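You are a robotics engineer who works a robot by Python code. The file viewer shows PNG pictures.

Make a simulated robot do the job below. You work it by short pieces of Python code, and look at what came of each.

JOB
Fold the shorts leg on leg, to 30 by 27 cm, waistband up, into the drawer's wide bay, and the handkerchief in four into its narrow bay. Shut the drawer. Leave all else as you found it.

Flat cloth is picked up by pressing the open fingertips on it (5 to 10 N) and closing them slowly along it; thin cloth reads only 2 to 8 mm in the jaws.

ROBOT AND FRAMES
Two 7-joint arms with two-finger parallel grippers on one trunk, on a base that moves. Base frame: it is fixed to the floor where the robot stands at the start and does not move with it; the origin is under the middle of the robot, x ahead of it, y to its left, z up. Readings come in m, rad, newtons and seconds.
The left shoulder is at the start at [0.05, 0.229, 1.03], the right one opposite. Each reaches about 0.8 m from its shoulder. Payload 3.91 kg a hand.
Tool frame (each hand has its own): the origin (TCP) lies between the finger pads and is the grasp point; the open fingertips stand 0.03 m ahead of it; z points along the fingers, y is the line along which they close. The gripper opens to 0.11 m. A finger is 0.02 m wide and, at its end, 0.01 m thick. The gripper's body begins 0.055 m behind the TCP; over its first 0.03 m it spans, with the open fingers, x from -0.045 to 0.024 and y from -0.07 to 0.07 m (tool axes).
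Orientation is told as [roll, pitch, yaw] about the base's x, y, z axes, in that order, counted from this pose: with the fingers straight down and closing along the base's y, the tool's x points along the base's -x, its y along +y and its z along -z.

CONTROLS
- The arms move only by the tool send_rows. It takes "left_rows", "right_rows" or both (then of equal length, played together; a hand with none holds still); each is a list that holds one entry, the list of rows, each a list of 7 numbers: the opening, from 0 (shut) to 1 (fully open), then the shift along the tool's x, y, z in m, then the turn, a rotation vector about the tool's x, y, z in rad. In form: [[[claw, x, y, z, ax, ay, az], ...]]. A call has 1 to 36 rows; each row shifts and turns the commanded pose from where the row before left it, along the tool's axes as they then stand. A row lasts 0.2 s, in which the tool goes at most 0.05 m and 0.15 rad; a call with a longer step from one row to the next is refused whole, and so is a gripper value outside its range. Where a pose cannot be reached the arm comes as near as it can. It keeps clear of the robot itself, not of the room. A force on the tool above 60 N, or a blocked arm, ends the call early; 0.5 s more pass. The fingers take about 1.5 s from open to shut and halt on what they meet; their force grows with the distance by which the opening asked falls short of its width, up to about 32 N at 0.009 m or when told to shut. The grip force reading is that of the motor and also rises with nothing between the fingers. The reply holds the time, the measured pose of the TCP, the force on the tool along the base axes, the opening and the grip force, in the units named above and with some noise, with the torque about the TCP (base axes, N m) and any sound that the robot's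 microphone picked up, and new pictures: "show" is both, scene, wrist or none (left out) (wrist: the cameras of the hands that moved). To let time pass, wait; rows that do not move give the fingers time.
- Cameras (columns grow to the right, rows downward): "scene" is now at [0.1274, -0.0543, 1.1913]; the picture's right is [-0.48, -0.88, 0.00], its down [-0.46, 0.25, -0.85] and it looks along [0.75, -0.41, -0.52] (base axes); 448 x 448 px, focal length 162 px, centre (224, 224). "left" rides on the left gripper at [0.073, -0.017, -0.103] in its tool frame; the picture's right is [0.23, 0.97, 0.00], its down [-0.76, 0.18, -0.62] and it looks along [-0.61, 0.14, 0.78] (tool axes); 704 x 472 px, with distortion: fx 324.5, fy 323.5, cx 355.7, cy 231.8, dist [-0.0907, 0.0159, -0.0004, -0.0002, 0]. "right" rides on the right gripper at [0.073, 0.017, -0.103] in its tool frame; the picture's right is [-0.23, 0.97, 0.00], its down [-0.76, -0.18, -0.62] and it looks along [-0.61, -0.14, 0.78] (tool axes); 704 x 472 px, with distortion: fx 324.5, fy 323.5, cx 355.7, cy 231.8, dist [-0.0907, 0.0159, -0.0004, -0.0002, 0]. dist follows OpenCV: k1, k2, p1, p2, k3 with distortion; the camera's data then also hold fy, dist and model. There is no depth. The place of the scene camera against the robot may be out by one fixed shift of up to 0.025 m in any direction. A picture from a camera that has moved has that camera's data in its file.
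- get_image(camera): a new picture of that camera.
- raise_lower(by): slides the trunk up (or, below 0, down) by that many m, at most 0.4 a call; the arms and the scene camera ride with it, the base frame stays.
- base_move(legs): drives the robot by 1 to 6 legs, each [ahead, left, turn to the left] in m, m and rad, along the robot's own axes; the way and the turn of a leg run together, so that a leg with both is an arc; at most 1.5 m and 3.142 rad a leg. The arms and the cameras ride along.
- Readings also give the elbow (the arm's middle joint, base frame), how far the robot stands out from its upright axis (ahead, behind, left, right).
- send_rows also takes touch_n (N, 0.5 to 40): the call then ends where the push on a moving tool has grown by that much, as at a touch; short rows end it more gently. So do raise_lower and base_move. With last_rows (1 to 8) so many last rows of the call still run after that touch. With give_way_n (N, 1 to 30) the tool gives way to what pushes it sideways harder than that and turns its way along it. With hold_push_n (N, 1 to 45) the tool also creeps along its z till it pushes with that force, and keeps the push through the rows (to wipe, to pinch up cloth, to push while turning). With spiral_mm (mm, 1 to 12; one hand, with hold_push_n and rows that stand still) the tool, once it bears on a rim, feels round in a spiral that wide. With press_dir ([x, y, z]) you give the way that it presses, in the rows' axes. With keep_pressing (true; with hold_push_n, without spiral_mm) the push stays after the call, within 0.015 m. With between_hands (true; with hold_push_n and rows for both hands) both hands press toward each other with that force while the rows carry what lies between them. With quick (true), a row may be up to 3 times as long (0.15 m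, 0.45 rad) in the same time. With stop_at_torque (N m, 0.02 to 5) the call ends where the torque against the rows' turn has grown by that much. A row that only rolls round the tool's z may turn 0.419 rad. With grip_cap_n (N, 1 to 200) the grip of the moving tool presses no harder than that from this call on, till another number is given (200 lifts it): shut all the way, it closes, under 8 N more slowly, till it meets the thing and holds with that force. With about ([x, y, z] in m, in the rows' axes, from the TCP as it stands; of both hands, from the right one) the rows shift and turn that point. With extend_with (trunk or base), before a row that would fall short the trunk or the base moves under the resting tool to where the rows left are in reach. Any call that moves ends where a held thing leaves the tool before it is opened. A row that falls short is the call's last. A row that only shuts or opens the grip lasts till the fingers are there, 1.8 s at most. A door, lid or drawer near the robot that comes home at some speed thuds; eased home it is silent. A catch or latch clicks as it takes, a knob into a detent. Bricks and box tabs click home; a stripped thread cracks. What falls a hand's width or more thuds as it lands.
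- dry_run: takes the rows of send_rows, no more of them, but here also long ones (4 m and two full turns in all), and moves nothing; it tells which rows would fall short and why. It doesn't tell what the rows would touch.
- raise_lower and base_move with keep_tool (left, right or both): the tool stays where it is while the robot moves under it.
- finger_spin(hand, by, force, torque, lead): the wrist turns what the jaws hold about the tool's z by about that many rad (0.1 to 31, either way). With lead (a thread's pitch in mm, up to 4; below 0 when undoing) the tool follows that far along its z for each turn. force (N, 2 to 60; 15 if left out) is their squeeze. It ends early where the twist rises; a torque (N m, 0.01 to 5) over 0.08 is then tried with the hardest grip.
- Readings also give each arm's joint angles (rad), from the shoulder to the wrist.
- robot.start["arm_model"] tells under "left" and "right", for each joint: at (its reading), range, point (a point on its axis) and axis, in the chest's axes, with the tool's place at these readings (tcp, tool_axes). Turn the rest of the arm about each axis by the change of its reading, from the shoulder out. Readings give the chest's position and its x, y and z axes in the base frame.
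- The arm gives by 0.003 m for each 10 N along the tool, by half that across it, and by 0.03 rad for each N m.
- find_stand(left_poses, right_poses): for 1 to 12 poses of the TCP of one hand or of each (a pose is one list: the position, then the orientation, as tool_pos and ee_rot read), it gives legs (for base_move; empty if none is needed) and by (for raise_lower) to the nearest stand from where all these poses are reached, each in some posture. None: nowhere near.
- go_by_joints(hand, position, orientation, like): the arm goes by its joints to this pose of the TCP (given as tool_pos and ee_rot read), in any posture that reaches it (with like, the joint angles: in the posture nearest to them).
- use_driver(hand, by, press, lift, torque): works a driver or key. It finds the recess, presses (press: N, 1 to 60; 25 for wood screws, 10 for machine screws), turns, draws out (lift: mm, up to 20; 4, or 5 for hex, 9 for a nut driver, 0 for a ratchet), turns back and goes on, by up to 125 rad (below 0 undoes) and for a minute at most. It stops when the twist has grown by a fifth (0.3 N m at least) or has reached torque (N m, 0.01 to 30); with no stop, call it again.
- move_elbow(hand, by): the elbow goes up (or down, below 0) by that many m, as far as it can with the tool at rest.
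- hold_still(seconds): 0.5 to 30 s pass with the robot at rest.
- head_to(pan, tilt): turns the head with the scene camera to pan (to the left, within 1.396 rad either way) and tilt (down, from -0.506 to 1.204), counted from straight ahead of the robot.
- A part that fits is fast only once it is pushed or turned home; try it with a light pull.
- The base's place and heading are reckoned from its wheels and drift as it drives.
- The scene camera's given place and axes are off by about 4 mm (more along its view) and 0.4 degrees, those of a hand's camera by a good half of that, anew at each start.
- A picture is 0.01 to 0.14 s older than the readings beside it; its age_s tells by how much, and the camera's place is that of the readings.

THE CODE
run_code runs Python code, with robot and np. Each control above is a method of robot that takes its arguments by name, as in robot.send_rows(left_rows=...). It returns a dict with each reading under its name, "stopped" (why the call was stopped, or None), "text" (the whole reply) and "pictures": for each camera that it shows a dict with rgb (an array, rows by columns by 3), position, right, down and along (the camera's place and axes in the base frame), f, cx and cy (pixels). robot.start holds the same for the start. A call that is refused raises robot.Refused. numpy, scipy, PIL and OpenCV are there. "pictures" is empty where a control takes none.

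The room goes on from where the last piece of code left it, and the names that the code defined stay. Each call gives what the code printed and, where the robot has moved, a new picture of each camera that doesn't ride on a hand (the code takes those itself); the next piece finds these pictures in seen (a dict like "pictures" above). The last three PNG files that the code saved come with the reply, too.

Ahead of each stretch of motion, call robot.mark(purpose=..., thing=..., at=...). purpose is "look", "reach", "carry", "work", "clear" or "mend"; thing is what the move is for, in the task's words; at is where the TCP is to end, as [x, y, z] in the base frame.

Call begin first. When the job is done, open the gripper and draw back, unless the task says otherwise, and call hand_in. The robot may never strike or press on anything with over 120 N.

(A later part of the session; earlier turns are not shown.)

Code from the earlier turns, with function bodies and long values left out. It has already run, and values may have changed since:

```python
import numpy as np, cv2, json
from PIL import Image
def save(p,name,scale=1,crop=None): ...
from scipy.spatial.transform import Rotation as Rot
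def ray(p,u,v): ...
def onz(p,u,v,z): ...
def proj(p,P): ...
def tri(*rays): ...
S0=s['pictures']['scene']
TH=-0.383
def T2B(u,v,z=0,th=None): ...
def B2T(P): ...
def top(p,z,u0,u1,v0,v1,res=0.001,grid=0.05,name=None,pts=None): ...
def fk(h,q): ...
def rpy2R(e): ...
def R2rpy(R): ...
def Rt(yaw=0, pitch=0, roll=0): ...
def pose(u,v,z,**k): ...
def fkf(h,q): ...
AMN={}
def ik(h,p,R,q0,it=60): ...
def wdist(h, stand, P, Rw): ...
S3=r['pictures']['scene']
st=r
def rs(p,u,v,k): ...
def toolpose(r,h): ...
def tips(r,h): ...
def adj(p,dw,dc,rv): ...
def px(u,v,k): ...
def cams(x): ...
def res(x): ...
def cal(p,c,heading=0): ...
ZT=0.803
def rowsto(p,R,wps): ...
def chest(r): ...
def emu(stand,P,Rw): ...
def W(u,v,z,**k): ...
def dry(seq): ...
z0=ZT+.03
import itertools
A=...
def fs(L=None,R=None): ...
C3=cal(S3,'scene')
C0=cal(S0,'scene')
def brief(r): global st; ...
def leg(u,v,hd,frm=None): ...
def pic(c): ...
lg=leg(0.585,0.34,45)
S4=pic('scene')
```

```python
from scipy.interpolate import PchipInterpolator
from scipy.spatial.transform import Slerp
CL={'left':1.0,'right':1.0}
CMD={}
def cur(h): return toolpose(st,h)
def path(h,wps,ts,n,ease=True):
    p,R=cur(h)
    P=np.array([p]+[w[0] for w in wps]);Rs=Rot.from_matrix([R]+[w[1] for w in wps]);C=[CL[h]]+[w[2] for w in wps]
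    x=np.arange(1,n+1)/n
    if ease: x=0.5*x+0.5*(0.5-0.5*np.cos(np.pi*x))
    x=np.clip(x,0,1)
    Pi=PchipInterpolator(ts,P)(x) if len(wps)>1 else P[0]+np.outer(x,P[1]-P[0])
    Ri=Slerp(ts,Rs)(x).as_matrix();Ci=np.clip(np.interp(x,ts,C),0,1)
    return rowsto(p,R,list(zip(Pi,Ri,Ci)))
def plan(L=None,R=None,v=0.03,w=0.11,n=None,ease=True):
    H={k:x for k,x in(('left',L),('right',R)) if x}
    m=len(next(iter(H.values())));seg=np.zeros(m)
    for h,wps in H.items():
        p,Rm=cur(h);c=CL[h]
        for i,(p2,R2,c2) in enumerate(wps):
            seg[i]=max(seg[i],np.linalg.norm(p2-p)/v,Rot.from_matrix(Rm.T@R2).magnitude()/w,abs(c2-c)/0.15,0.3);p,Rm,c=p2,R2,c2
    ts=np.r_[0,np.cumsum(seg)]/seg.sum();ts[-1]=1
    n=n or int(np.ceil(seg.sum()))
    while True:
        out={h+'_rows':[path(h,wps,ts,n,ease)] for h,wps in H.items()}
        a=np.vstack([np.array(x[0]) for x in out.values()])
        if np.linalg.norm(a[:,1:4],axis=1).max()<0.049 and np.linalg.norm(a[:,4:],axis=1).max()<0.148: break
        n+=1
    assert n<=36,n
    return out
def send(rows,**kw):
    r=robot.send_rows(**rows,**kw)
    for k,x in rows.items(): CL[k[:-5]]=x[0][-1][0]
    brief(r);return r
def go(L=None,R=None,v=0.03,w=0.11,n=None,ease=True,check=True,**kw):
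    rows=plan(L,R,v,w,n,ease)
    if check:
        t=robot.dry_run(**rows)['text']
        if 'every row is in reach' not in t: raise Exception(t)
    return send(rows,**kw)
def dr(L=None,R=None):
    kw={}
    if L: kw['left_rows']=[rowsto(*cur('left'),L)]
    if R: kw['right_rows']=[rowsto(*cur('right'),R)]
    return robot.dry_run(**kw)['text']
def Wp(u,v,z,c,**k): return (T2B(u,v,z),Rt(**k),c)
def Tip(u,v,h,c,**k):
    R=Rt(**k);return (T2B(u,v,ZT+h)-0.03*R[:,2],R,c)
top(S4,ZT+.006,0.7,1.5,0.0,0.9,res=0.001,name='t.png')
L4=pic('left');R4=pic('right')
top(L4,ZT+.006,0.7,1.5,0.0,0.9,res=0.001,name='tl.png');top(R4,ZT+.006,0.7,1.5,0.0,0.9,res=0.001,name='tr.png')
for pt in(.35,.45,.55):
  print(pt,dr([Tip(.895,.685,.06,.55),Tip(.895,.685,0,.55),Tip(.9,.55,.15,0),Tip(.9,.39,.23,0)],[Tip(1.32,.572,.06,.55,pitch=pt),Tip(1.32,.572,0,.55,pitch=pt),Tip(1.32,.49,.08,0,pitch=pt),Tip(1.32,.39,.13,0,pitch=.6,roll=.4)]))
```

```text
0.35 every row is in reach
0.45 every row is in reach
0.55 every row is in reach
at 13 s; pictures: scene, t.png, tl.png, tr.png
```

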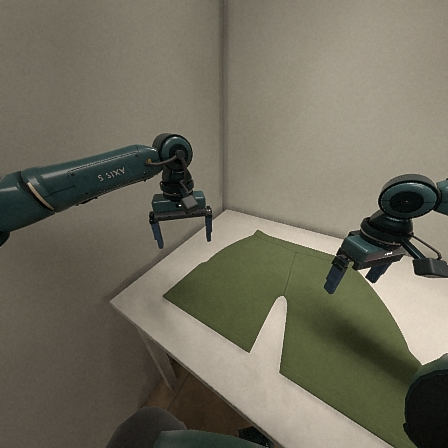

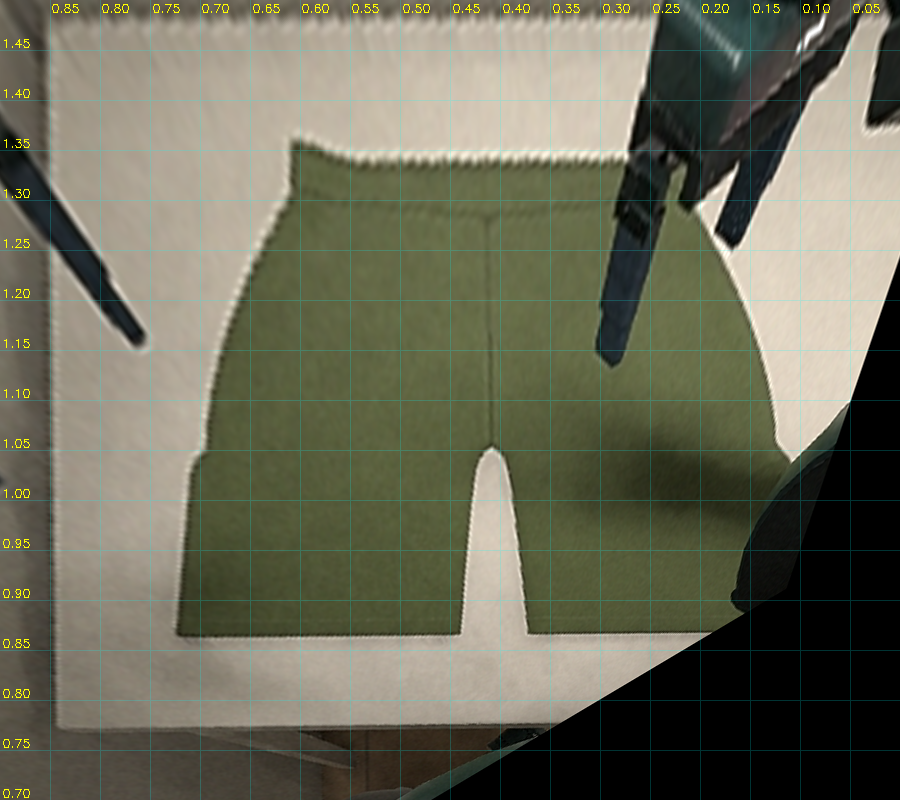

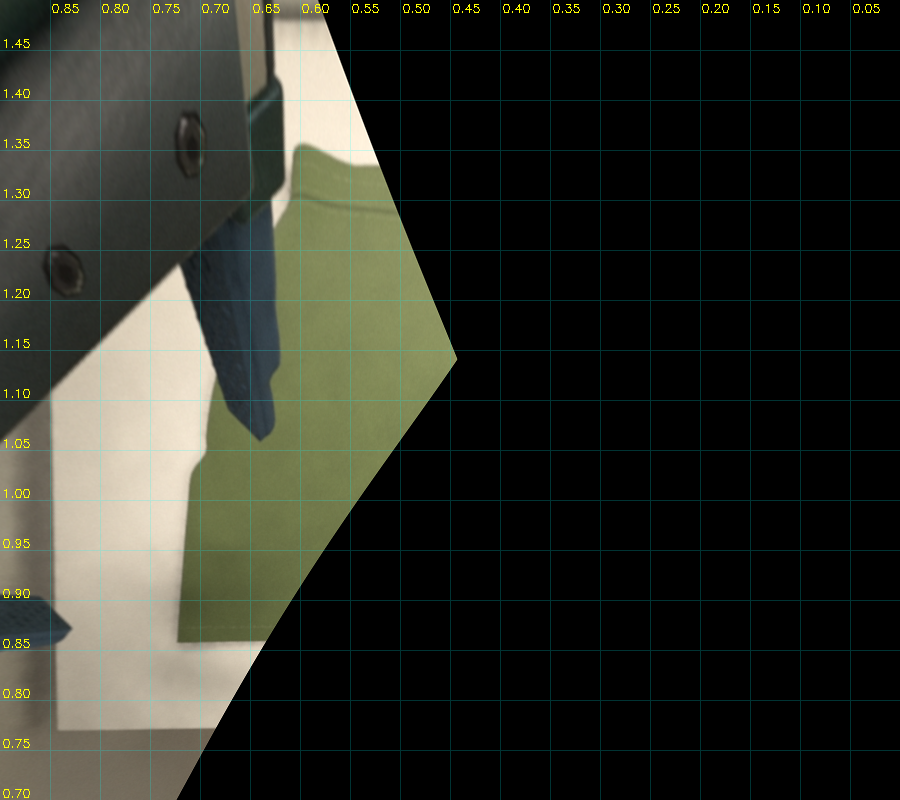

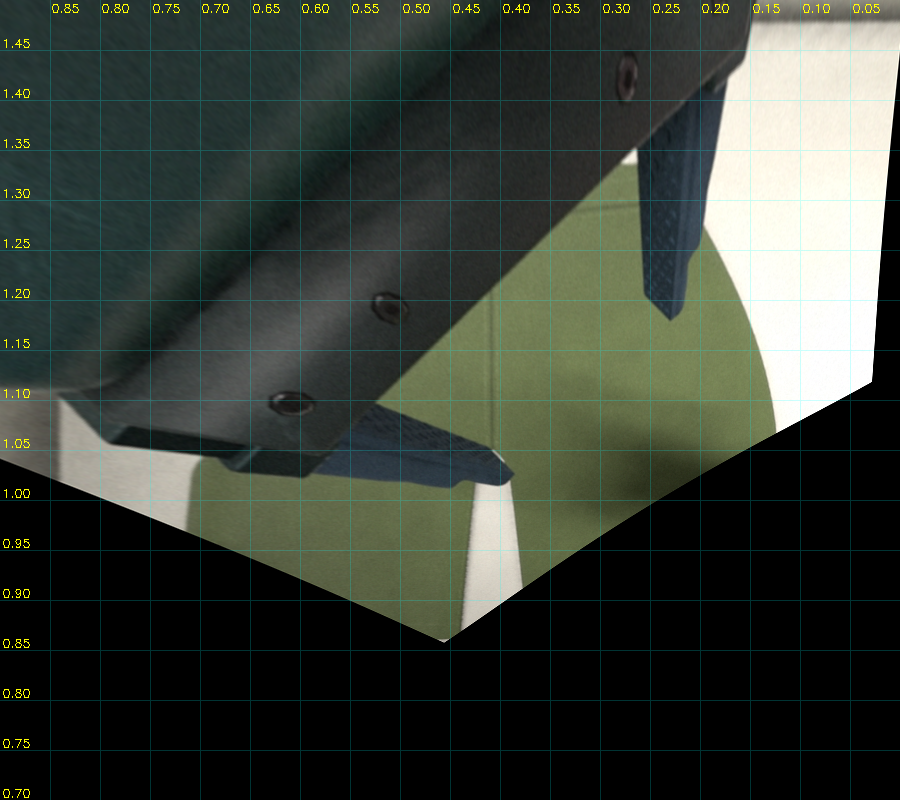

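```python
robot.mark(purpose="reach",thing="shorts, left hem corner and left waist corner",at=list(Tip(.89,.682,0,.5)[0]))
r=go([Tip(.90,.678,.10,.7,yaw=.3),Tip(.89,.682,.03,.5)],[Tip(1.26,.50,.09,.7,pitch=.3,yaw=.2),Tip(1.318,.569,.03,.5,pitch=.35)])
L5=pic('left');R5=pic('right');save(L5,'l.png',1.5);save(R5,'r.png',1.5)
a=top(L5,ZT+.006,0.8,1.05,0.55,0.8,res=0.0005,grid=.02,name='tl.png');b=top(R5,ZT+.006,1.2,1.45,0.45,0.7,res=0.0005,grid=.02,name='tr.png')
def cat(names,out):
    ims=[np.array(Image.open(n)) for n in names];H=max(i.shape[0] for i in ims)
    Image.fromarray(np.hstack([np.pad(i,((0,H-i.shape[0]),(0,4),(0,0))) for i in ims])).save(out)
    import os
    for n in names: os.remove(n)
cat(['tl.png','tr.png'],'t.png')
```

```text
Traceback (most recent call last):
  File "code17", line 3, in <module>
    r=go([Tip(.90,.678,.10,.7,yaw=.3),Tip(.89,.682,.03,.5)],[Tip(1.26,.50,.09,.7,pitch=.3,yaw=.2),Tip(1.318,.569,.03,.5,pitch=.35)])
  File "code16", line 40, in go
    if 'every row is in reach' not in t: raise Exception(t)
                                         ^^^^^^^^^^^^^^^^^^
Exception: right hand would fall short: row 11, 12, 13, 14 (row 11: joint 1, 2 at its end (1 is at the shoulder); short by 0.013 m and 0.017 rad; another posture of the arm reaches the last pose; with extend_with the robot looks for a place from which the rows are in reach)
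at 13 s; pictures: scene
```

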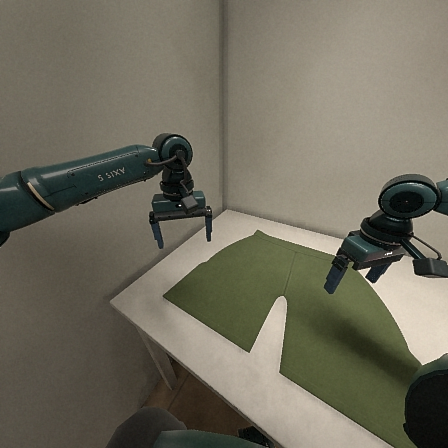

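```python
Lw=[Tip(.90,.678,.10,.7,yaw=.3),Tip(.89,.682,.03,.5)]
for mid in [Tip(1.19,.425,.08,.7,pitch=.2,yaw=.4),Tip(1.19,.425,.08,.7,pitch=.35,yaw=.3),Tip(1.2,.45,.06,.7,pitch=.2,yaw=.2),Tip(1.15,.45,.08,.7,pitch=.3,yaw=.4)]:
  for v in (.03,.02):
    rows=plan(Lw,[mid,Tip(1.318,.569,.03,.5,pitch=.35)],v=v);print(len(rows['left_rows'][0]),robot.dry_run(**rows)['text'][:120])
```

```text
14 right hand would fall short: row 11, 12, 13, 14 (row 11: joint 1, 2 at its end (1 is at the shoulder); short by 0.016 m 
20 right hand would fall short: row 16, 17, 18, 19, 20 (row 16: joint 1, 2 at its end (1 is at the shoulder); short by 0.02
14 right hand would fall short: row 11, 12, 13, 14 (row 11: joint 1, 2 at its end (1 is at the shoulder); short by 0.014 m 
20 right hand would fall short: row 16, 17, 18, 19, 20 (row 16: joint 1, 2 at its end (1 is at the shoulder); short by 0.02
14 right hand would fall short: row 11, 12, 13, 14 (row 11: joint 1, 2 at its end (1 is at the shoulder); short by 0.02 m a
20 right hand would fall short: row 15, 16, 17, 18, 19, 20 (row 15: joint 1, 2 at its end (1 is at the shoulder); short by 
14 right hand would fall short: row 11, 12, 13, 14 (row 11: joint 1, 2 at its end (1 is at the shoulder); short by 0.022 m 
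21 right hand would fall short: row 16, 17, 18, 19, 20, 21 (row 16: joint 1, 2 at its end (1 is at the shoulder); short by
at 13 s; pictures: scene
```

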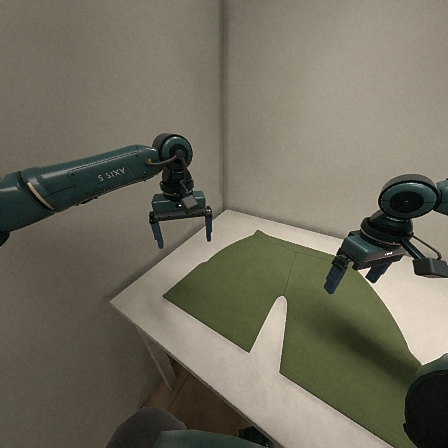

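```python
def tochest(P,Rw):
    c,Rc=chest(st);return Rc.T@(P-c),Rc.T@Rw
def tow(p):
    c,Rc=chest(st);return B2T(c+p@Rc.T)
def sols(h,wp,n=60,seed=0):
    rng=np.random.default_rng(seed);rg=AMN[h]['rg'];out=[]
    p,R=tochest(wp[0],wp[1])
    for i in range(n):
        q,e=ik(h,p,R,rng.uniform(rg[:,0],rg[:,1]))
        if e<1e-3: out.append(q)
    q0=np.array(st[h+'_joint angles']);out.sort(key=lambda q:np.linalg.norm(q-q0))
    return out
for q in sols('right',Tip(1.318,.569,.03,.5,pitch=.35),100)[:25]:
    print(q.round(2),tow(fkf('right',q)[2][3]).round(2))
```

```text
[ 1.42  0.46 -1.41  0.67  1.11 -1.33  1.04] [1.06 0.33 1.06]
[ 1.19  0.32 -0.6   0.67  0.41 -1.51  0.86] [1.04 0.35 1.01]
[ 1.15  0.23 -0.29  0.67  0.12 -1.54  0.76] [1.03 0.37 0.99]
[ 1.56  0.45 -1.86  0.67  1.48 -1.2   1.08] [1.06 0.33 1.09]
[ 1.15  0.23 -0.27  0.67  0.11 -1.53  0.75] [1.03 0.37 0.99]
[ 1.58  0.44 -1.93  0.67  1.55 -1.18  1.08] [1.06 0.33 1.1 ]
[ 1.14  0.2  -0.18  0.67  0.02 -1.54  0.72] [1.02 0.37 0.99]
[ 1.14  0.19 -0.15  0.67 -0.01 -1.54  0.71] [1.02 0.37 0.99]
[ 1.14  0.17 -0.1   0.67 -0.06 -1.54  0.69] [1.02 0.38 0.99]
[ 1.64  0.42 -2.12  0.67  1.71 -1.12  1.08] [1.06 0.34 1.11]
[ 1.14  0.11  0.09  0.67 -0.24 -1.53  0.63] [1.01 0.39 0.99]
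[ 1.68  0.39 -2.28  0.67  1.87 -1.07  1.06] [1.06 0.35 1.12]
[ 1.14  0.08  0.16  0.67 -0.32 -1.52  0.6 ] [1.   0.4  0.99]
[ 1.71  0.36 -2.39  0.67  1.97 -1.04  1.05] [1.05 0.35 1.13]
[ 1.71  0.36 -2.4   0.67  1.98 -1.04  1.05] [1.05 0.35 1.13]
[ 1.15  0.04  0.29  0.67 -0.44 -1.5   0.56] [1.   0.4  0.99]
[ 1.18 -0.03  0.5   0.67 -0.64 -1.46  0.5 ] [0.99 0.42 1.  ]
[ 1.18 -0.03  0.5   0.67 -0.65 -1.46  0.49] [0.99 0.42 1.  ]
[ 1.21 -0.08  0.67  0.67 -0.81 -1.42  0.45] [0.98 0.43 1.  ]
[ 1.23 -0.1   0.75  0.67 -0.88 -1.4   0.43] [0.98 0.43 1.01]
[ 1.33 -0.17  1.12  0.67 -1.23 -1.29  0.37] [0.97 0.45 1.03]
[ 1.44 -0.2   1.47  0.67 -1.55 -1.18  0.35] [0.96 0.46 1.06]
[ 1.14  0.08  0.16  0.67  2.82  1.52 -2.54] [1.   0.4  0.99]
[ 1.14  0.08  0.18  0.67  2.8   1.52 -2.55] [1.   0.4  0.99]
[ 1.2  -0.07  0.64  0.67  2.36  1.43 -2.68] [0.98 0.43 1.  ]
at 13 s; pictures: none, as the robot has not moved
```

```python
def jpath(h,q1,n=11):
    q0=np.array(st[h+'_joint angles'])
    for a in np.linspace(0,1,n):
        x,R,P,A=fkf(h,q0+a*(q1-q0));print(round(a,1),'tip',tow(x+.03*R[:,2]).round(3),'elb',tow(P[3]).round(2),'z',R[:,2].round(2))
wp=Tip(1.31,.56,.08,.5,pitch=.35)
q1,e=ik('right',*tochest(wp[0],wp[1]),[1.42,0.46,-1.41,0.67,1.11,-1.33,1.04]);print(q1,e)
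jpath('right',q1)
```

```text
[ 1.4852  0.5376 -1.4005  0.8302  1.1226 -1.447   1.0851] 0.00016229505504550135
0.0 tip [1.057 0.282 0.929] elb [0.98 0.   1.21] z [-0.01  0.01 -1.  ]
0.1 tip [1.104 0.293 0.921] elb [ 0.99 -0.01  1.17] z [ 0.08  0.07 -0.99]
0.2 tip [1.145 0.304 0.905] elb [ 1.   -0.    1.13] z [ 0.15  0.13 -0.98]
0.3 tip [1.18  0.32  0.884] elb [1.02 0.01 1.09] z [ 0.18  0.16 -0.97]
0.4 tip [1.208 0.344 0.86 ] elb [1.03 0.04 1.06] z [ 0.2   0.18 -0.96]
0.5 tip [1.23  0.375 0.838] elb [1.05 0.07 1.04] z [ 0.2   0.18 -0.96]
0.6 tip [1.247 0.412 0.822] elb [1.07 0.12 1.03] z [ 0.19  0.15 -0.97]
0.7 tip [1.263 0.451 0.816] elb [1.08 0.16 1.02] z [ 0.18  0.1  -0.98]
0.8 tip [1.277 0.49  0.822] elb [1.08 0.21 1.03] z [ 0.18  0.01 -0.98]
0.9 tip [1.293 0.527 0.844] elb [1.08 0.26 1.05] z [ 0.2  -0.1  -0.97]
1.0 tip [1.31  0.56  0.883] elb [1.07 0.31 1.08] z [ 0.24 -0.24 -0.94]
at 13 s; pictures: none, as the robot has not moved
```

```python
def cat(names,out):
    ims=[np.array(Image.open(n)) for n in names];H=max(i.shape[0] for i in ims)
    Image.fromarray(np.hstack([np.pad(i,((0,H-i.shape[0]),(0,4),(0,0))) for i in ims])).save(out)
    import os
    for n in names: os.remove(n)
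wp=Tip(1.25,.49,.13,.5,pitch=.3,yaw=.2)
q1,e=ik('right',*tochest(wp[0],wp[1]),[1.42,0.7,-1.3,1.2,1.3,-1.33,1.04]);print(q1,e)
jpath('right',q1,6)
robot.mark(purpose="reach",thing="shorts, left waist corner",at=list(Tip(1.318,.569,0,.5,pitch=.35)[0]))
brief(robot.go_by_joints(hand='right',position=list(map(float,wp[0])),orientation=list(map(float,R2rpy(wp[1]))),like=list(map(float,q1))))
robot.mark(purpose="reach",thing="shorts, left hem corner and left waist corner",at=list(Tip(.89,.682,0,.5)[0]))
r=go([Tip(.89,.682,.03,.5)],[Tip(1.318,.569,.03,.5,pitch=.35)])
L5=pic('left');R5=pic('right');save(L5,'l.png',1.5);save(R5,'r.png',1.5)
a=top(L5,ZT+.006,0.8,1.05,0.55,0.8,res=0.0005,grid=.02,name='tl.png');b=top(R5,ZT+.006,1.2,1.45,0.45,0.7,res=0.0005,grid=.02,name='tr.png')
cat(['tl.png','tr.png'],'t.png')
```

```text
[ 1.5429  0.8583 -1.3866  1.3858  1.2322 -1.645   1.0778] 0.0002054078944473937
0.0 tip [1.057 0.282 0.929] elb [0.98 0.   1.21] z [-0.01  0.01 -1.  ]
0.2 tip [1.114 0.294 0.915] elb [ 0.99 -0.01  1.15] z [ 0.09  0.08 -0.99]
0.4 tip [1.157 0.323 0.892] elb [1.02 0.02 1.09] z [ 0.14  0.12 -0.98]
0.6 tip [1.19  0.374 0.877] elb [1.05 0.07 1.06] z [ 0.15  0.1  -0.98]
0.8 tip [1.22  0.434 0.887] elb [1.08 0.14 1.06] z [ 0.16 -0.01 -0.99]
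1.0 tip [1.25  0.49  0.933] elb [1.09 0.21 1.1 ] z [ 0.21 -0.21 -0.96]
t 15.9 stopped None | base [0.582 0.339] 45.2 cz 1.0965
  left [0.9328 0.6684 1.0141] z [ 0.01  0.01 -1.  ] y [-0.7   0.71 -0.  ] F [0.2 0.1 0.3] w 0.11 gf 0.0 elb [0.65 0.77 1.14] q [ 1.71  0.14 -1.42  1.32 -1.49  1.77 -1.95]
  right [1.2418 0.49   0.9618] z [ 0.29 -0.   -0.96] y [-0.19  0.98 -0.06] F [ 0.2 -0.2  0. ] w 0.11 gf 0.1 elb [1.09 0.21 1.09] q [ 1.52  0.84 -1.34  1.38  1.21 -1.67  1.07]
t 17.9 stopped None | base [0.582 0.339] 45.2 cz 1.0965
  left [0.8897 0.6818 0.8626] z [ 0. -0. -1.] y [ 0.  1. -0.] F [-0.1 -0.1  0.3] w 0.0546 gf 0.0 elb [0.61 0.8  1.06] q [ 1.46  0.31 -1.57  1.57 -1.68  1.54 -2.67]
  right [1.3066 0.5696 0.8605] z [ 0.34 -0.   -0.94] y [ 0.  1. -0.] F [0.1 0.  0.1] w 0.0546 gf 0.1 elb [1.06 0.33 1.05] q [ 1.4   0.44 -1.35  0.67  1.06 -1.36  1.03]
  >> left joints allow a turn about the tool's z of: [0.175, -5.76]
  >> right joints allow a turn about the tool's z of: [1.92, -4.014]
at 18 s; pictures: scene, l.png, r.png, t.png
```

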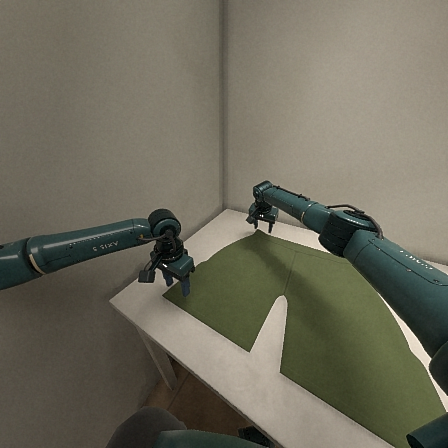

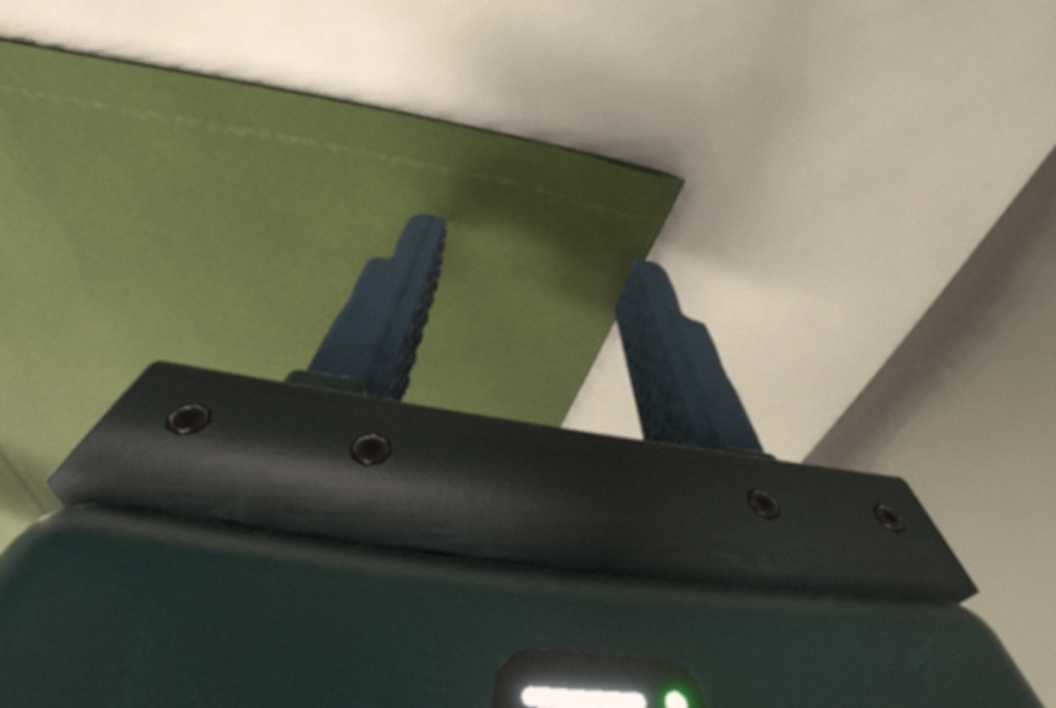

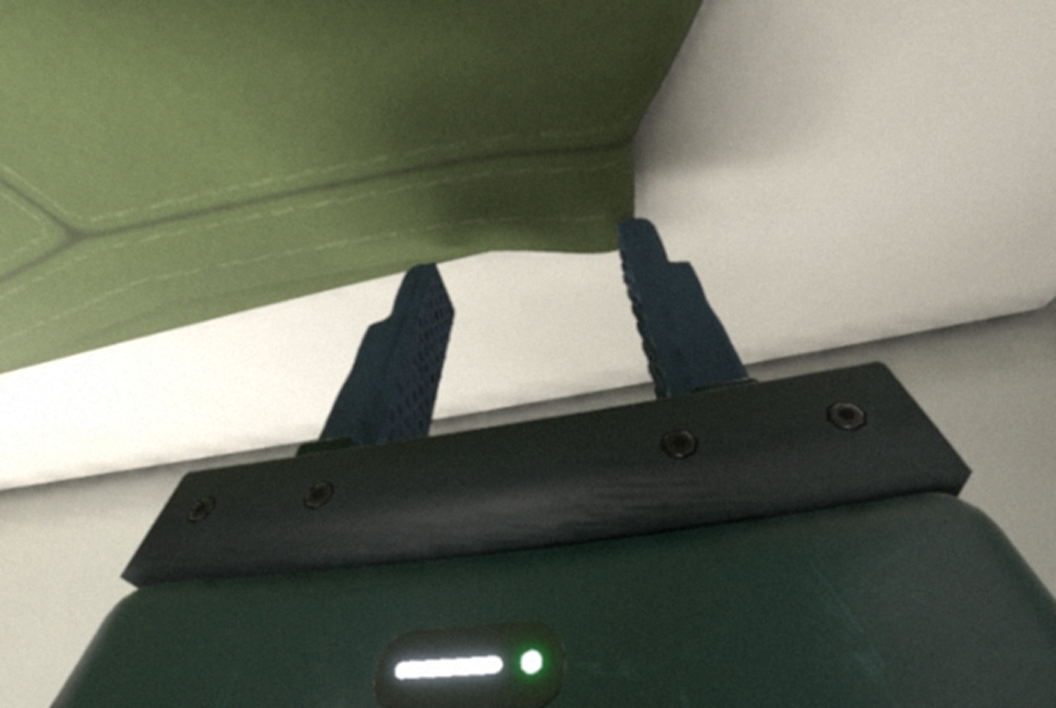

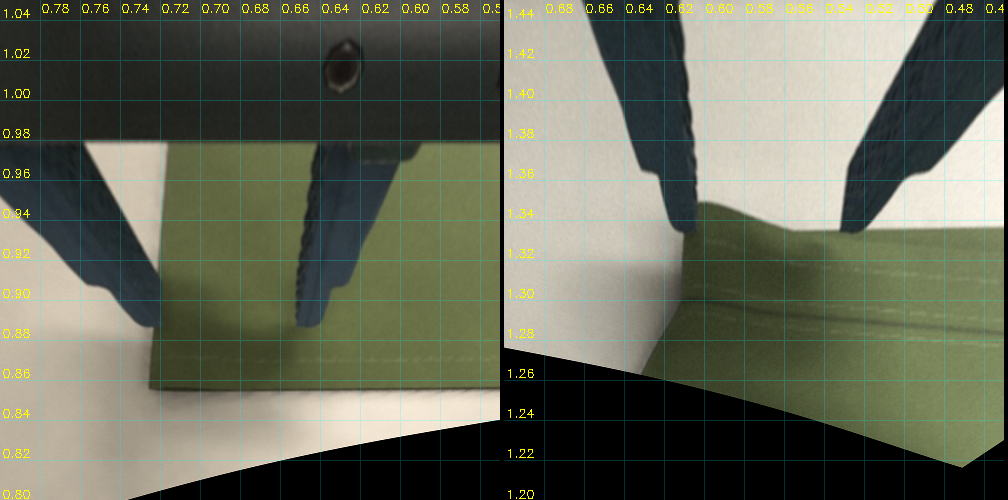

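```python
def still(c,n): return [[[float(c),0,0,0,0,0,0] for _ in range(n)]]
def downdir(h): 
    return list(map(float,cur(h)[1].T@np.array([0,0,-1.])))
robot.mark(purpose="reach",thing="shorts, left hem corner and left waist corner",at=list(Tip(.883,.684,0,.5)[0]))
r=go([Tip(.883,.684,.012,.5)],[Tip(1.314,.571,.015,.5,pitch=.35)],v=0.008)
r=send({'left_rows':still(.5,6)},hold_push_n=7)
r=send({'right_rows':still(.5,6)},hold_push_n=7,press_dir=downdir('right'))
L5=pic('left');R5=pic('right');save(L5,'l.png',1.5);save(R5,'r.png',1.5)
```

```text
t 19.0 stopped None | base [0.582 0.339] 45.2 cz 1.0965
  left [0.8831 0.684  0.8453] z [ 0.  0. -1.] y [-0.  1.  0.] F [ 0.3 -0.1 -0.1] w 0.0546 gf 0.1 elb [0.61 0.8  1.06] q [ 1.43  0.33 -1.58  1.58 -1.7   1.51 -2.67]
  right [1.3035 0.5714 0.8473] z [ 0.34 -0.   -0.94] y [-0.  1. -0.] F [-0.1 -0.1  0. ] w 0.0546 gf 0.0 elb [1.06 0.33 1.05] q [ 1.38  0.44 -1.35  0.67  1.05 -1.34  1.04]
  >> left joints allow a turn about the tool's z of: [0.349, -5.76]
  >> right joints allow a turn about the tool's z of: [1.92, -4.014]
t 20.7 stopped None | base [0.582 0.339] 45.2 cz 1.0966
  left [0.8829 0.6839 0.8327] z [ 0.  0. -1.] y [-0.  1.  0.] F [-1.8  0.1  9. ] w 0.0546 gf 0.2 elb [0.61 0.8  1.05] q [ 1.41  0.33 -1.6   1.57 -1.72  1.49 -2.68]
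  right [1.3041 0.5711 0.8472] z [ 0.34 -0.   -0.94] y [-0.  1. -0.] F [ 0.  -0.1 -0.2] w 0.0546 gf 0.1 elb [1.06 0.33 1.05] q [ 1.38  0.44 -1.35  0.66  1.05 -1.33  1.04]
  >> left joints allow a turn about the tool's z of: [0.349, -5.934]
t 22.2 stopped None | base [0.582 0.339] 45.2 cz 1.0965
  left [0.8829 0.6839 0.8327] z [ 0.  0. -1.] y [-0.  1.  0.] F [-1.4  0.4  7.6] w 0.0546 gf 0.0 elb [0.61 0.8  1.05] q [ 1.41  0.33 -1.6   1.57 -1.72  1.49 -2.68]
  right [1.3039 0.5714 0.8305] z [ 0.34  0.   -0.94] y [-0.  1.  0.] F [ 0.5 -0.1  2.1] w 0.0546 gf 0.0 elb [1.06 0.33 1.04] q [ 1.35  0.42 -1.35  0.64  1.04 -1.3   1.04]
  >> right joints allow a turn about the tool's z of: [1.92, -4.014]
at 22 s; pictures: scene, l.png, r.png
```

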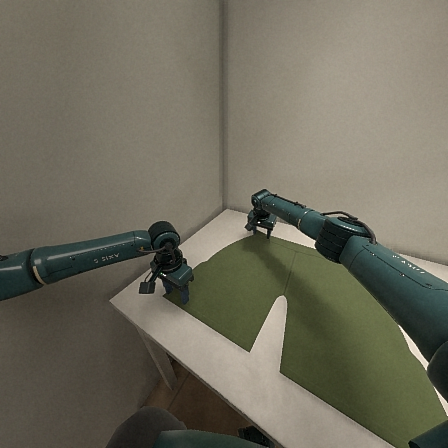

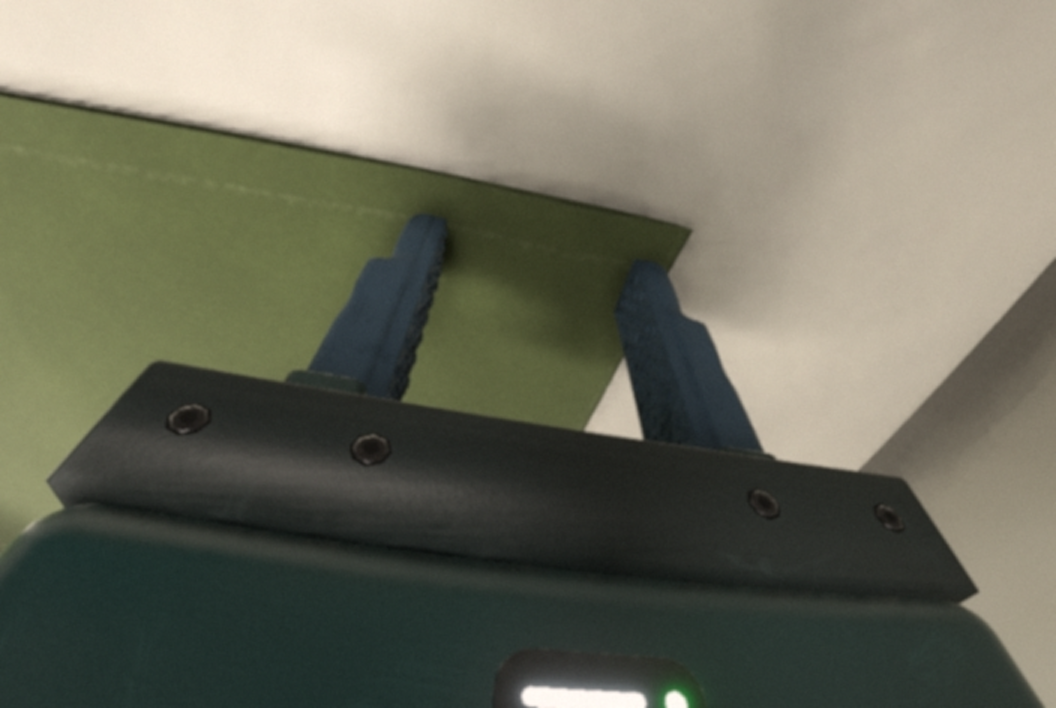

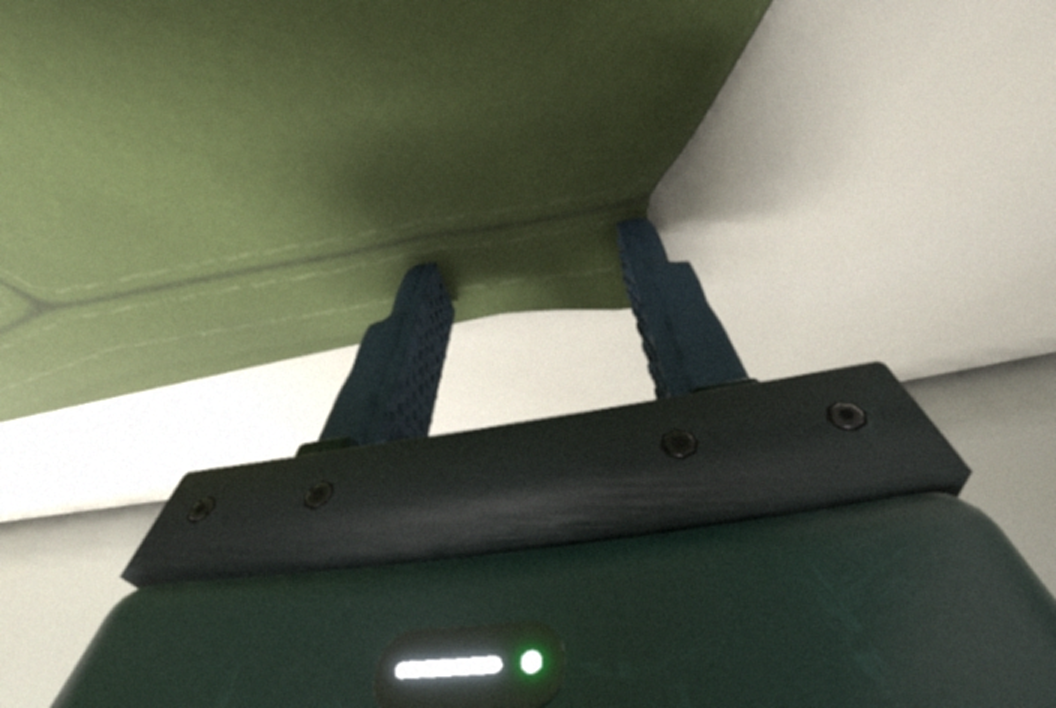

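```python
def pinchrows(h,shift,n=12,pre=1,post=2):
    c0=CL[h];R=cur(h)[1];d=R.T@shift
    rows=[[c0,0,0,0,0,0,0] for _ in range(pre)]
    for i in range(1,n+1): rows.append([float(c0*(1-i/n))]+list(map(float,d/n))+[0,0,0])
    rows+=[[0.,0,0,0,0,0,0] for _ in range(post)]
    return [rows]
robot.mark(purpose="work",thing="shorts, pinch the left hem corner",at=list(Tip(.883,.66,0,.5)[0]))
r=send({'left_rows':pinchrows('left',T2B(0,-.024))},hold_push_n=7)
L5=pic('left');save(L5,'l.png',1.5);save(pic('scene'),'a.png',4,(80,180,340,400))
```

```text
t 25.4 stopped None | base [0.582 0.339] 45.2 cz 1.0964
  left [0.884  0.6608 0.8328] z [ 0.    0.01 -1.  ] y [-0.01  1.    0.  ] F [-0.7  1.9  8.6] w 0.0094 gf 29.2 elb [0.62 0.79 1.05] q [ 1.41  0.29 -1.6   1.6  -1.73  1.5  -2.6 ]
  right [1.3038 0.5712 0.8304] z [ 0.34 -0.   -0.94] y [-0.  1. -0.] F [0.8 0.1 2.7] w 0.0546 gf 0.1 elb [1.06 0.33 1.04] q [ 1.35  0.43 -1.35  0.64  1.04 -1.3   1.04]
  >> left joints allow a turn about the tool's z of: [0.349, -5.76]
at 25 s; pictures: scene, l.png, a.png
```

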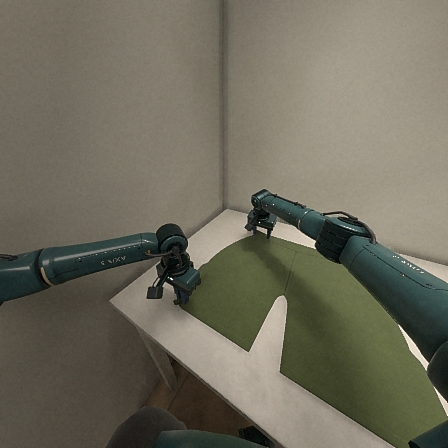

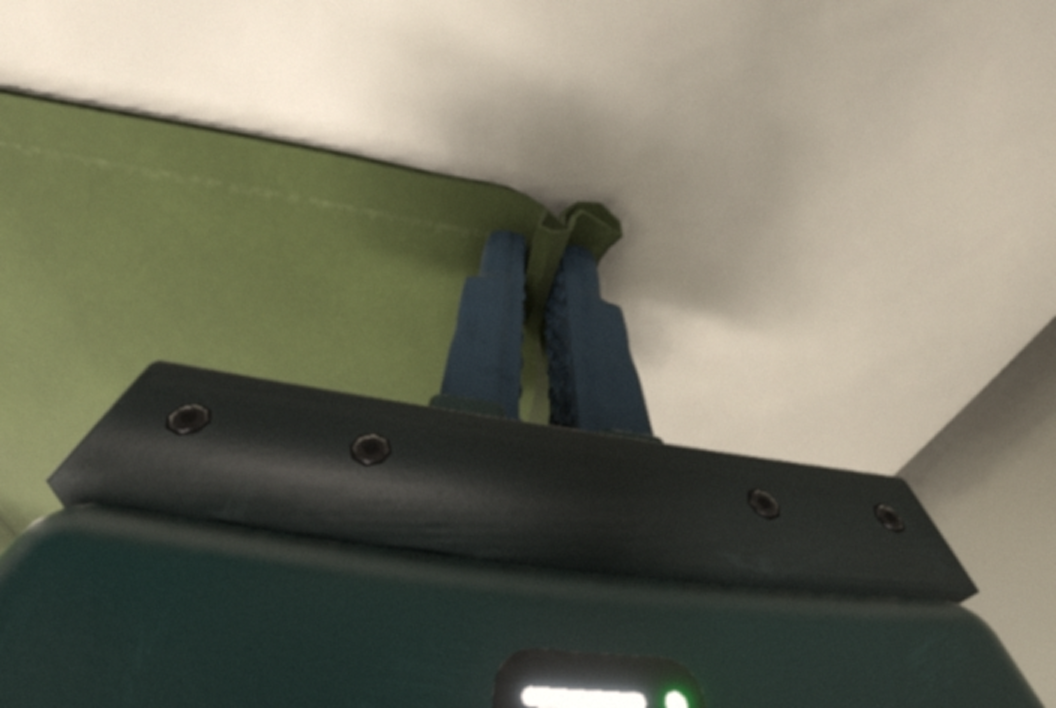

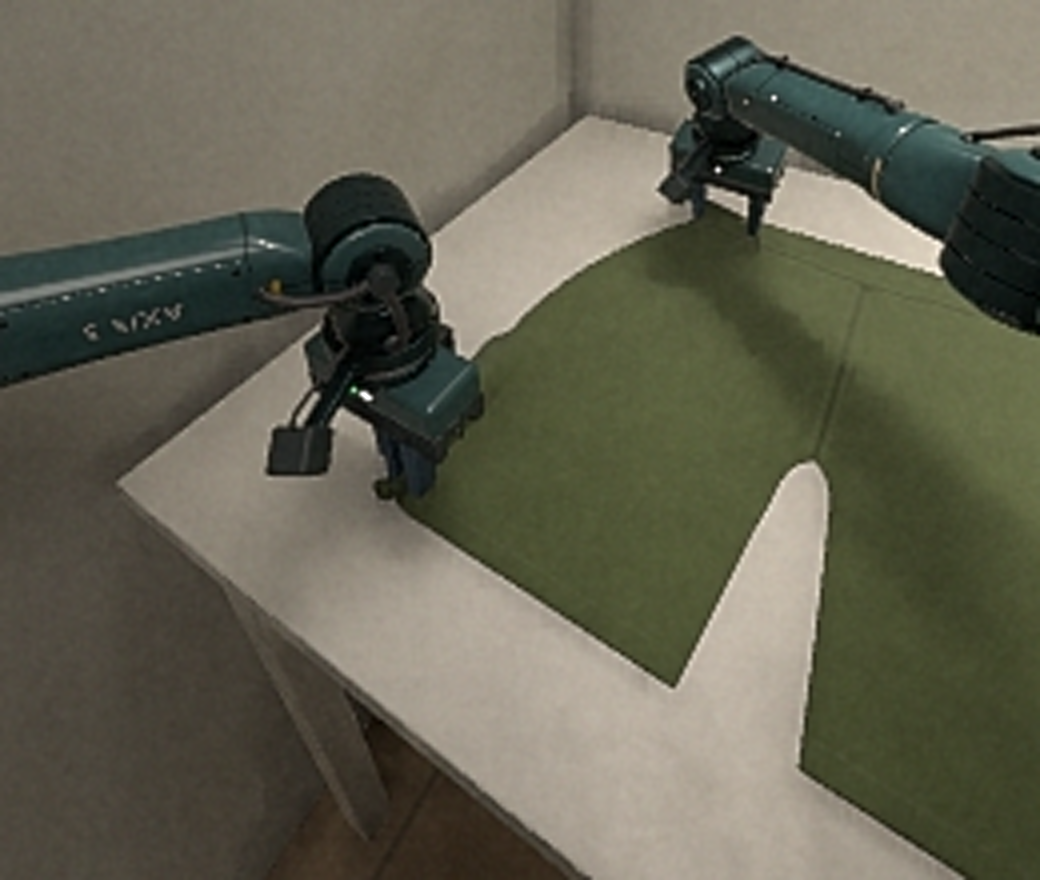

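```python
robot.mark(purpose="work",thing="shorts, pinch the left waist corner",at=list(Tip(1.314,.547,0,.5,pitch=.35)[0]))
r=send({'right_rows':pinchrows('right',T2B(0,-.024),pre=4)},hold_push_n=7,press_dir=downdir('right'))
R5=pic('right');save(R5,'r.png',1.5)
```

```text
t 29.4 stopped None | base [0.582 0.339] 45.2 cz 1.0964
  left [0.8838 0.6608 0.8328] z [ 0.  0. -1.] y [-0.01  1.    0.  ] F [1.3 1.2 7.5] w 0.0094 gf 29.6 elb [0.62 0.79 1.05] q [ 1.41  0.3  -1.6   1.6  -1.73  1.5  -2.6 ]
  right [1.3024 0.5491 0.8303] z [ 0.35  0.01 -0.94] y [-0.01  1.    0.01] F [-1.   2.3  6.4] w 0.007 gf 9.2 elb [1.07 0.3  1.03] q [ 1.32  0.54 -1.34  0.82  1.04 -1.32  1.09]
  >> right joints allow a turn about the tool's z of: [1.92, -4.014]
at 29 s; pictures: scene, r.png
```

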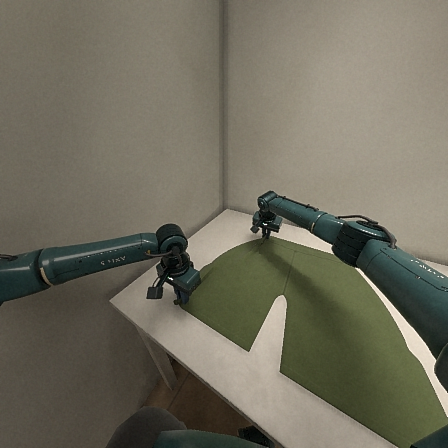

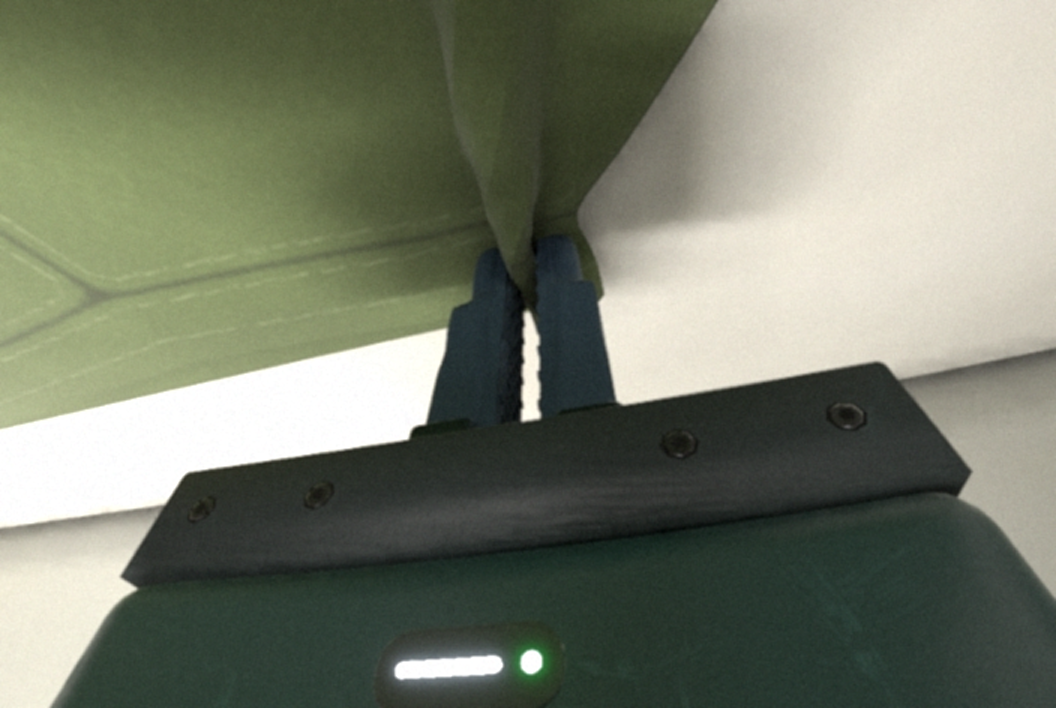

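```python
def dry2(stand,L,R):
    kw={}
    if L: kw['left_rows']=[rowsto(*cur('left'),[emu(stand,w[0],w[1])+(0.,) for w in L])]
    if R: kw['right_rows']=[rowsto(*cur('right'),[emu(stand,w[0],w[1])+(0.,) for w in R])]
    return robot.dry_run(**kw)['text'].replace('with extend_with the robot looks for a place from which the rows are in reach','')
Lup=[Tip(.885,.635,.035,0),Tip(.888,.52,.14,0),Tip(.89,.42,.21,0),Tip(.89,.37,.19,0)]
Rup=[Tip(1.314,.535,.02,0,pitch=.35),Tip(1.312,.47,.07,0,pitch=.45,roll=.1),Tip(1.312,.41,.11,0,pitch=.55,roll=.3),Tip(1.312,.38,.095,0,pitch=.6,roll=.4)]
rows=plan(Lup,Rup,v=.02);print(len(rows['left_rows'][0]),robot.dry_run(**rows)['text'])
for B in((0.595,0.2,15,1.0964),(0.595,0.2,22,1.0964),(0.595,0.16,25,1.0964),(0.595,0.24,15,1.0964)):
    print(B,dry2(B,[Lup[-1],Tip(.885,.27,.11,0,roll=.2),Tip(.883,.17,.02,0,roll=.5),Tip(.883,.08,.03,0,roll=.5)],[Rup[-1],Tip(1.312,.33,.06,0,pitch=.5,roll=.45),Tip(1.314,.28,.02,0,pitch=.45,roll=.5),Tip(1.314,.19,.03,0,pitch=.45,roll=.5)]))
```

```text
19 every row is in reach
(0.595, 0.2, 15, 1.0964) left hand would fall short: row 4 (row 4: joint 2, 6 at its end (1 is at the shoulder); short by 0.091 m and 0.0 rad; no clear posture reaches the last pose from here; it does with the base 0.0 m ahead and -0.1 to the left; it does with the tool turned by [-0.524, -0.07, 0.0] rad about the base axes; )
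(0.595, 0.2, 22, 1.0964) left hand would fall short: row 3, 4 (row 3: joint 2, 6 at its end (1 is at the shoulder); short by 0.032 m and 0.07 rad; no clear posture reaches the last pose from here; it does with the base -0.141 m ahead and -0.141 to the left; )
(0.595, 0.16, 25, 1.0964) left hand would fall short: row 3, 4 (row 3: joint 2, 6 at its end (1 is at the shoulder); short by 0.008 m and 0.017 rad; no clear posture reaches the last pose from here; it does with the base 0.0 m ahead and -0.1 to the left and the trunk moved by -0.3; )
(0.595, 0.24, 15, 1.0964) left hand would fall short: row 3, 4 (row 3: joint 2, 6 at its end (1 is at the shoulder); short by 0.036 m and 0.07 rad; no clear posture reaches the last pose from here; it does with the base -0.141 m ahead and -0.141 to the left; )
at 29 s; pictures: scene
```

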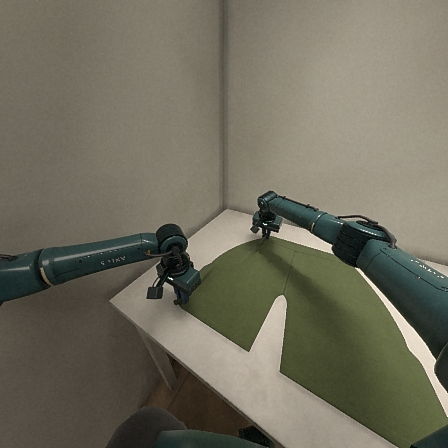

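```python
robot.mark(purpose="work",thing="fold the shorts leg on leg",at=list(Lup[-1][0]))
r=send(rows)
S6=pic('scene');save(S6,'a.png',4,(120,140,448,448));save(pic('left'),'l.png',1.2);save(pic('right'),'r.png',1.2)
```

```text
t 33.7 stopped None | base [0.582 0.339] 45.2 cz 1.0994
  left [0.8895 0.3694 1.0202] z [-0.01 -0.   -1.  ] y [ 0.  1. -0.] F [ 1.   0.1 -0.6] w 0.0039 gf 31.8 elb [0.74 0.63 1.19] q [ 1.87 -0.38 -1.41  1.48 -1.3   1.64 -2.04]
  right [1.2956 0.3693 0.9184] z [ 0.56  0.31 -0.76] y [0.   0.92 0.38] F [-1.  -0.2 -0.4] w 0.0066 gf 6.6 elb [1.04 0.05 1.08] q [ 1.16  1.39 -1.22  1.74  1.03 -0.99  1.4 ]
  >> left joints allow a turn about the tool's z of: [0.873, -0.524]
  >> right joints allow a turn about the tool's z of: [1.571, -4.363]
at 34 s; pictures: scene, a.png, l.png, r.png
```

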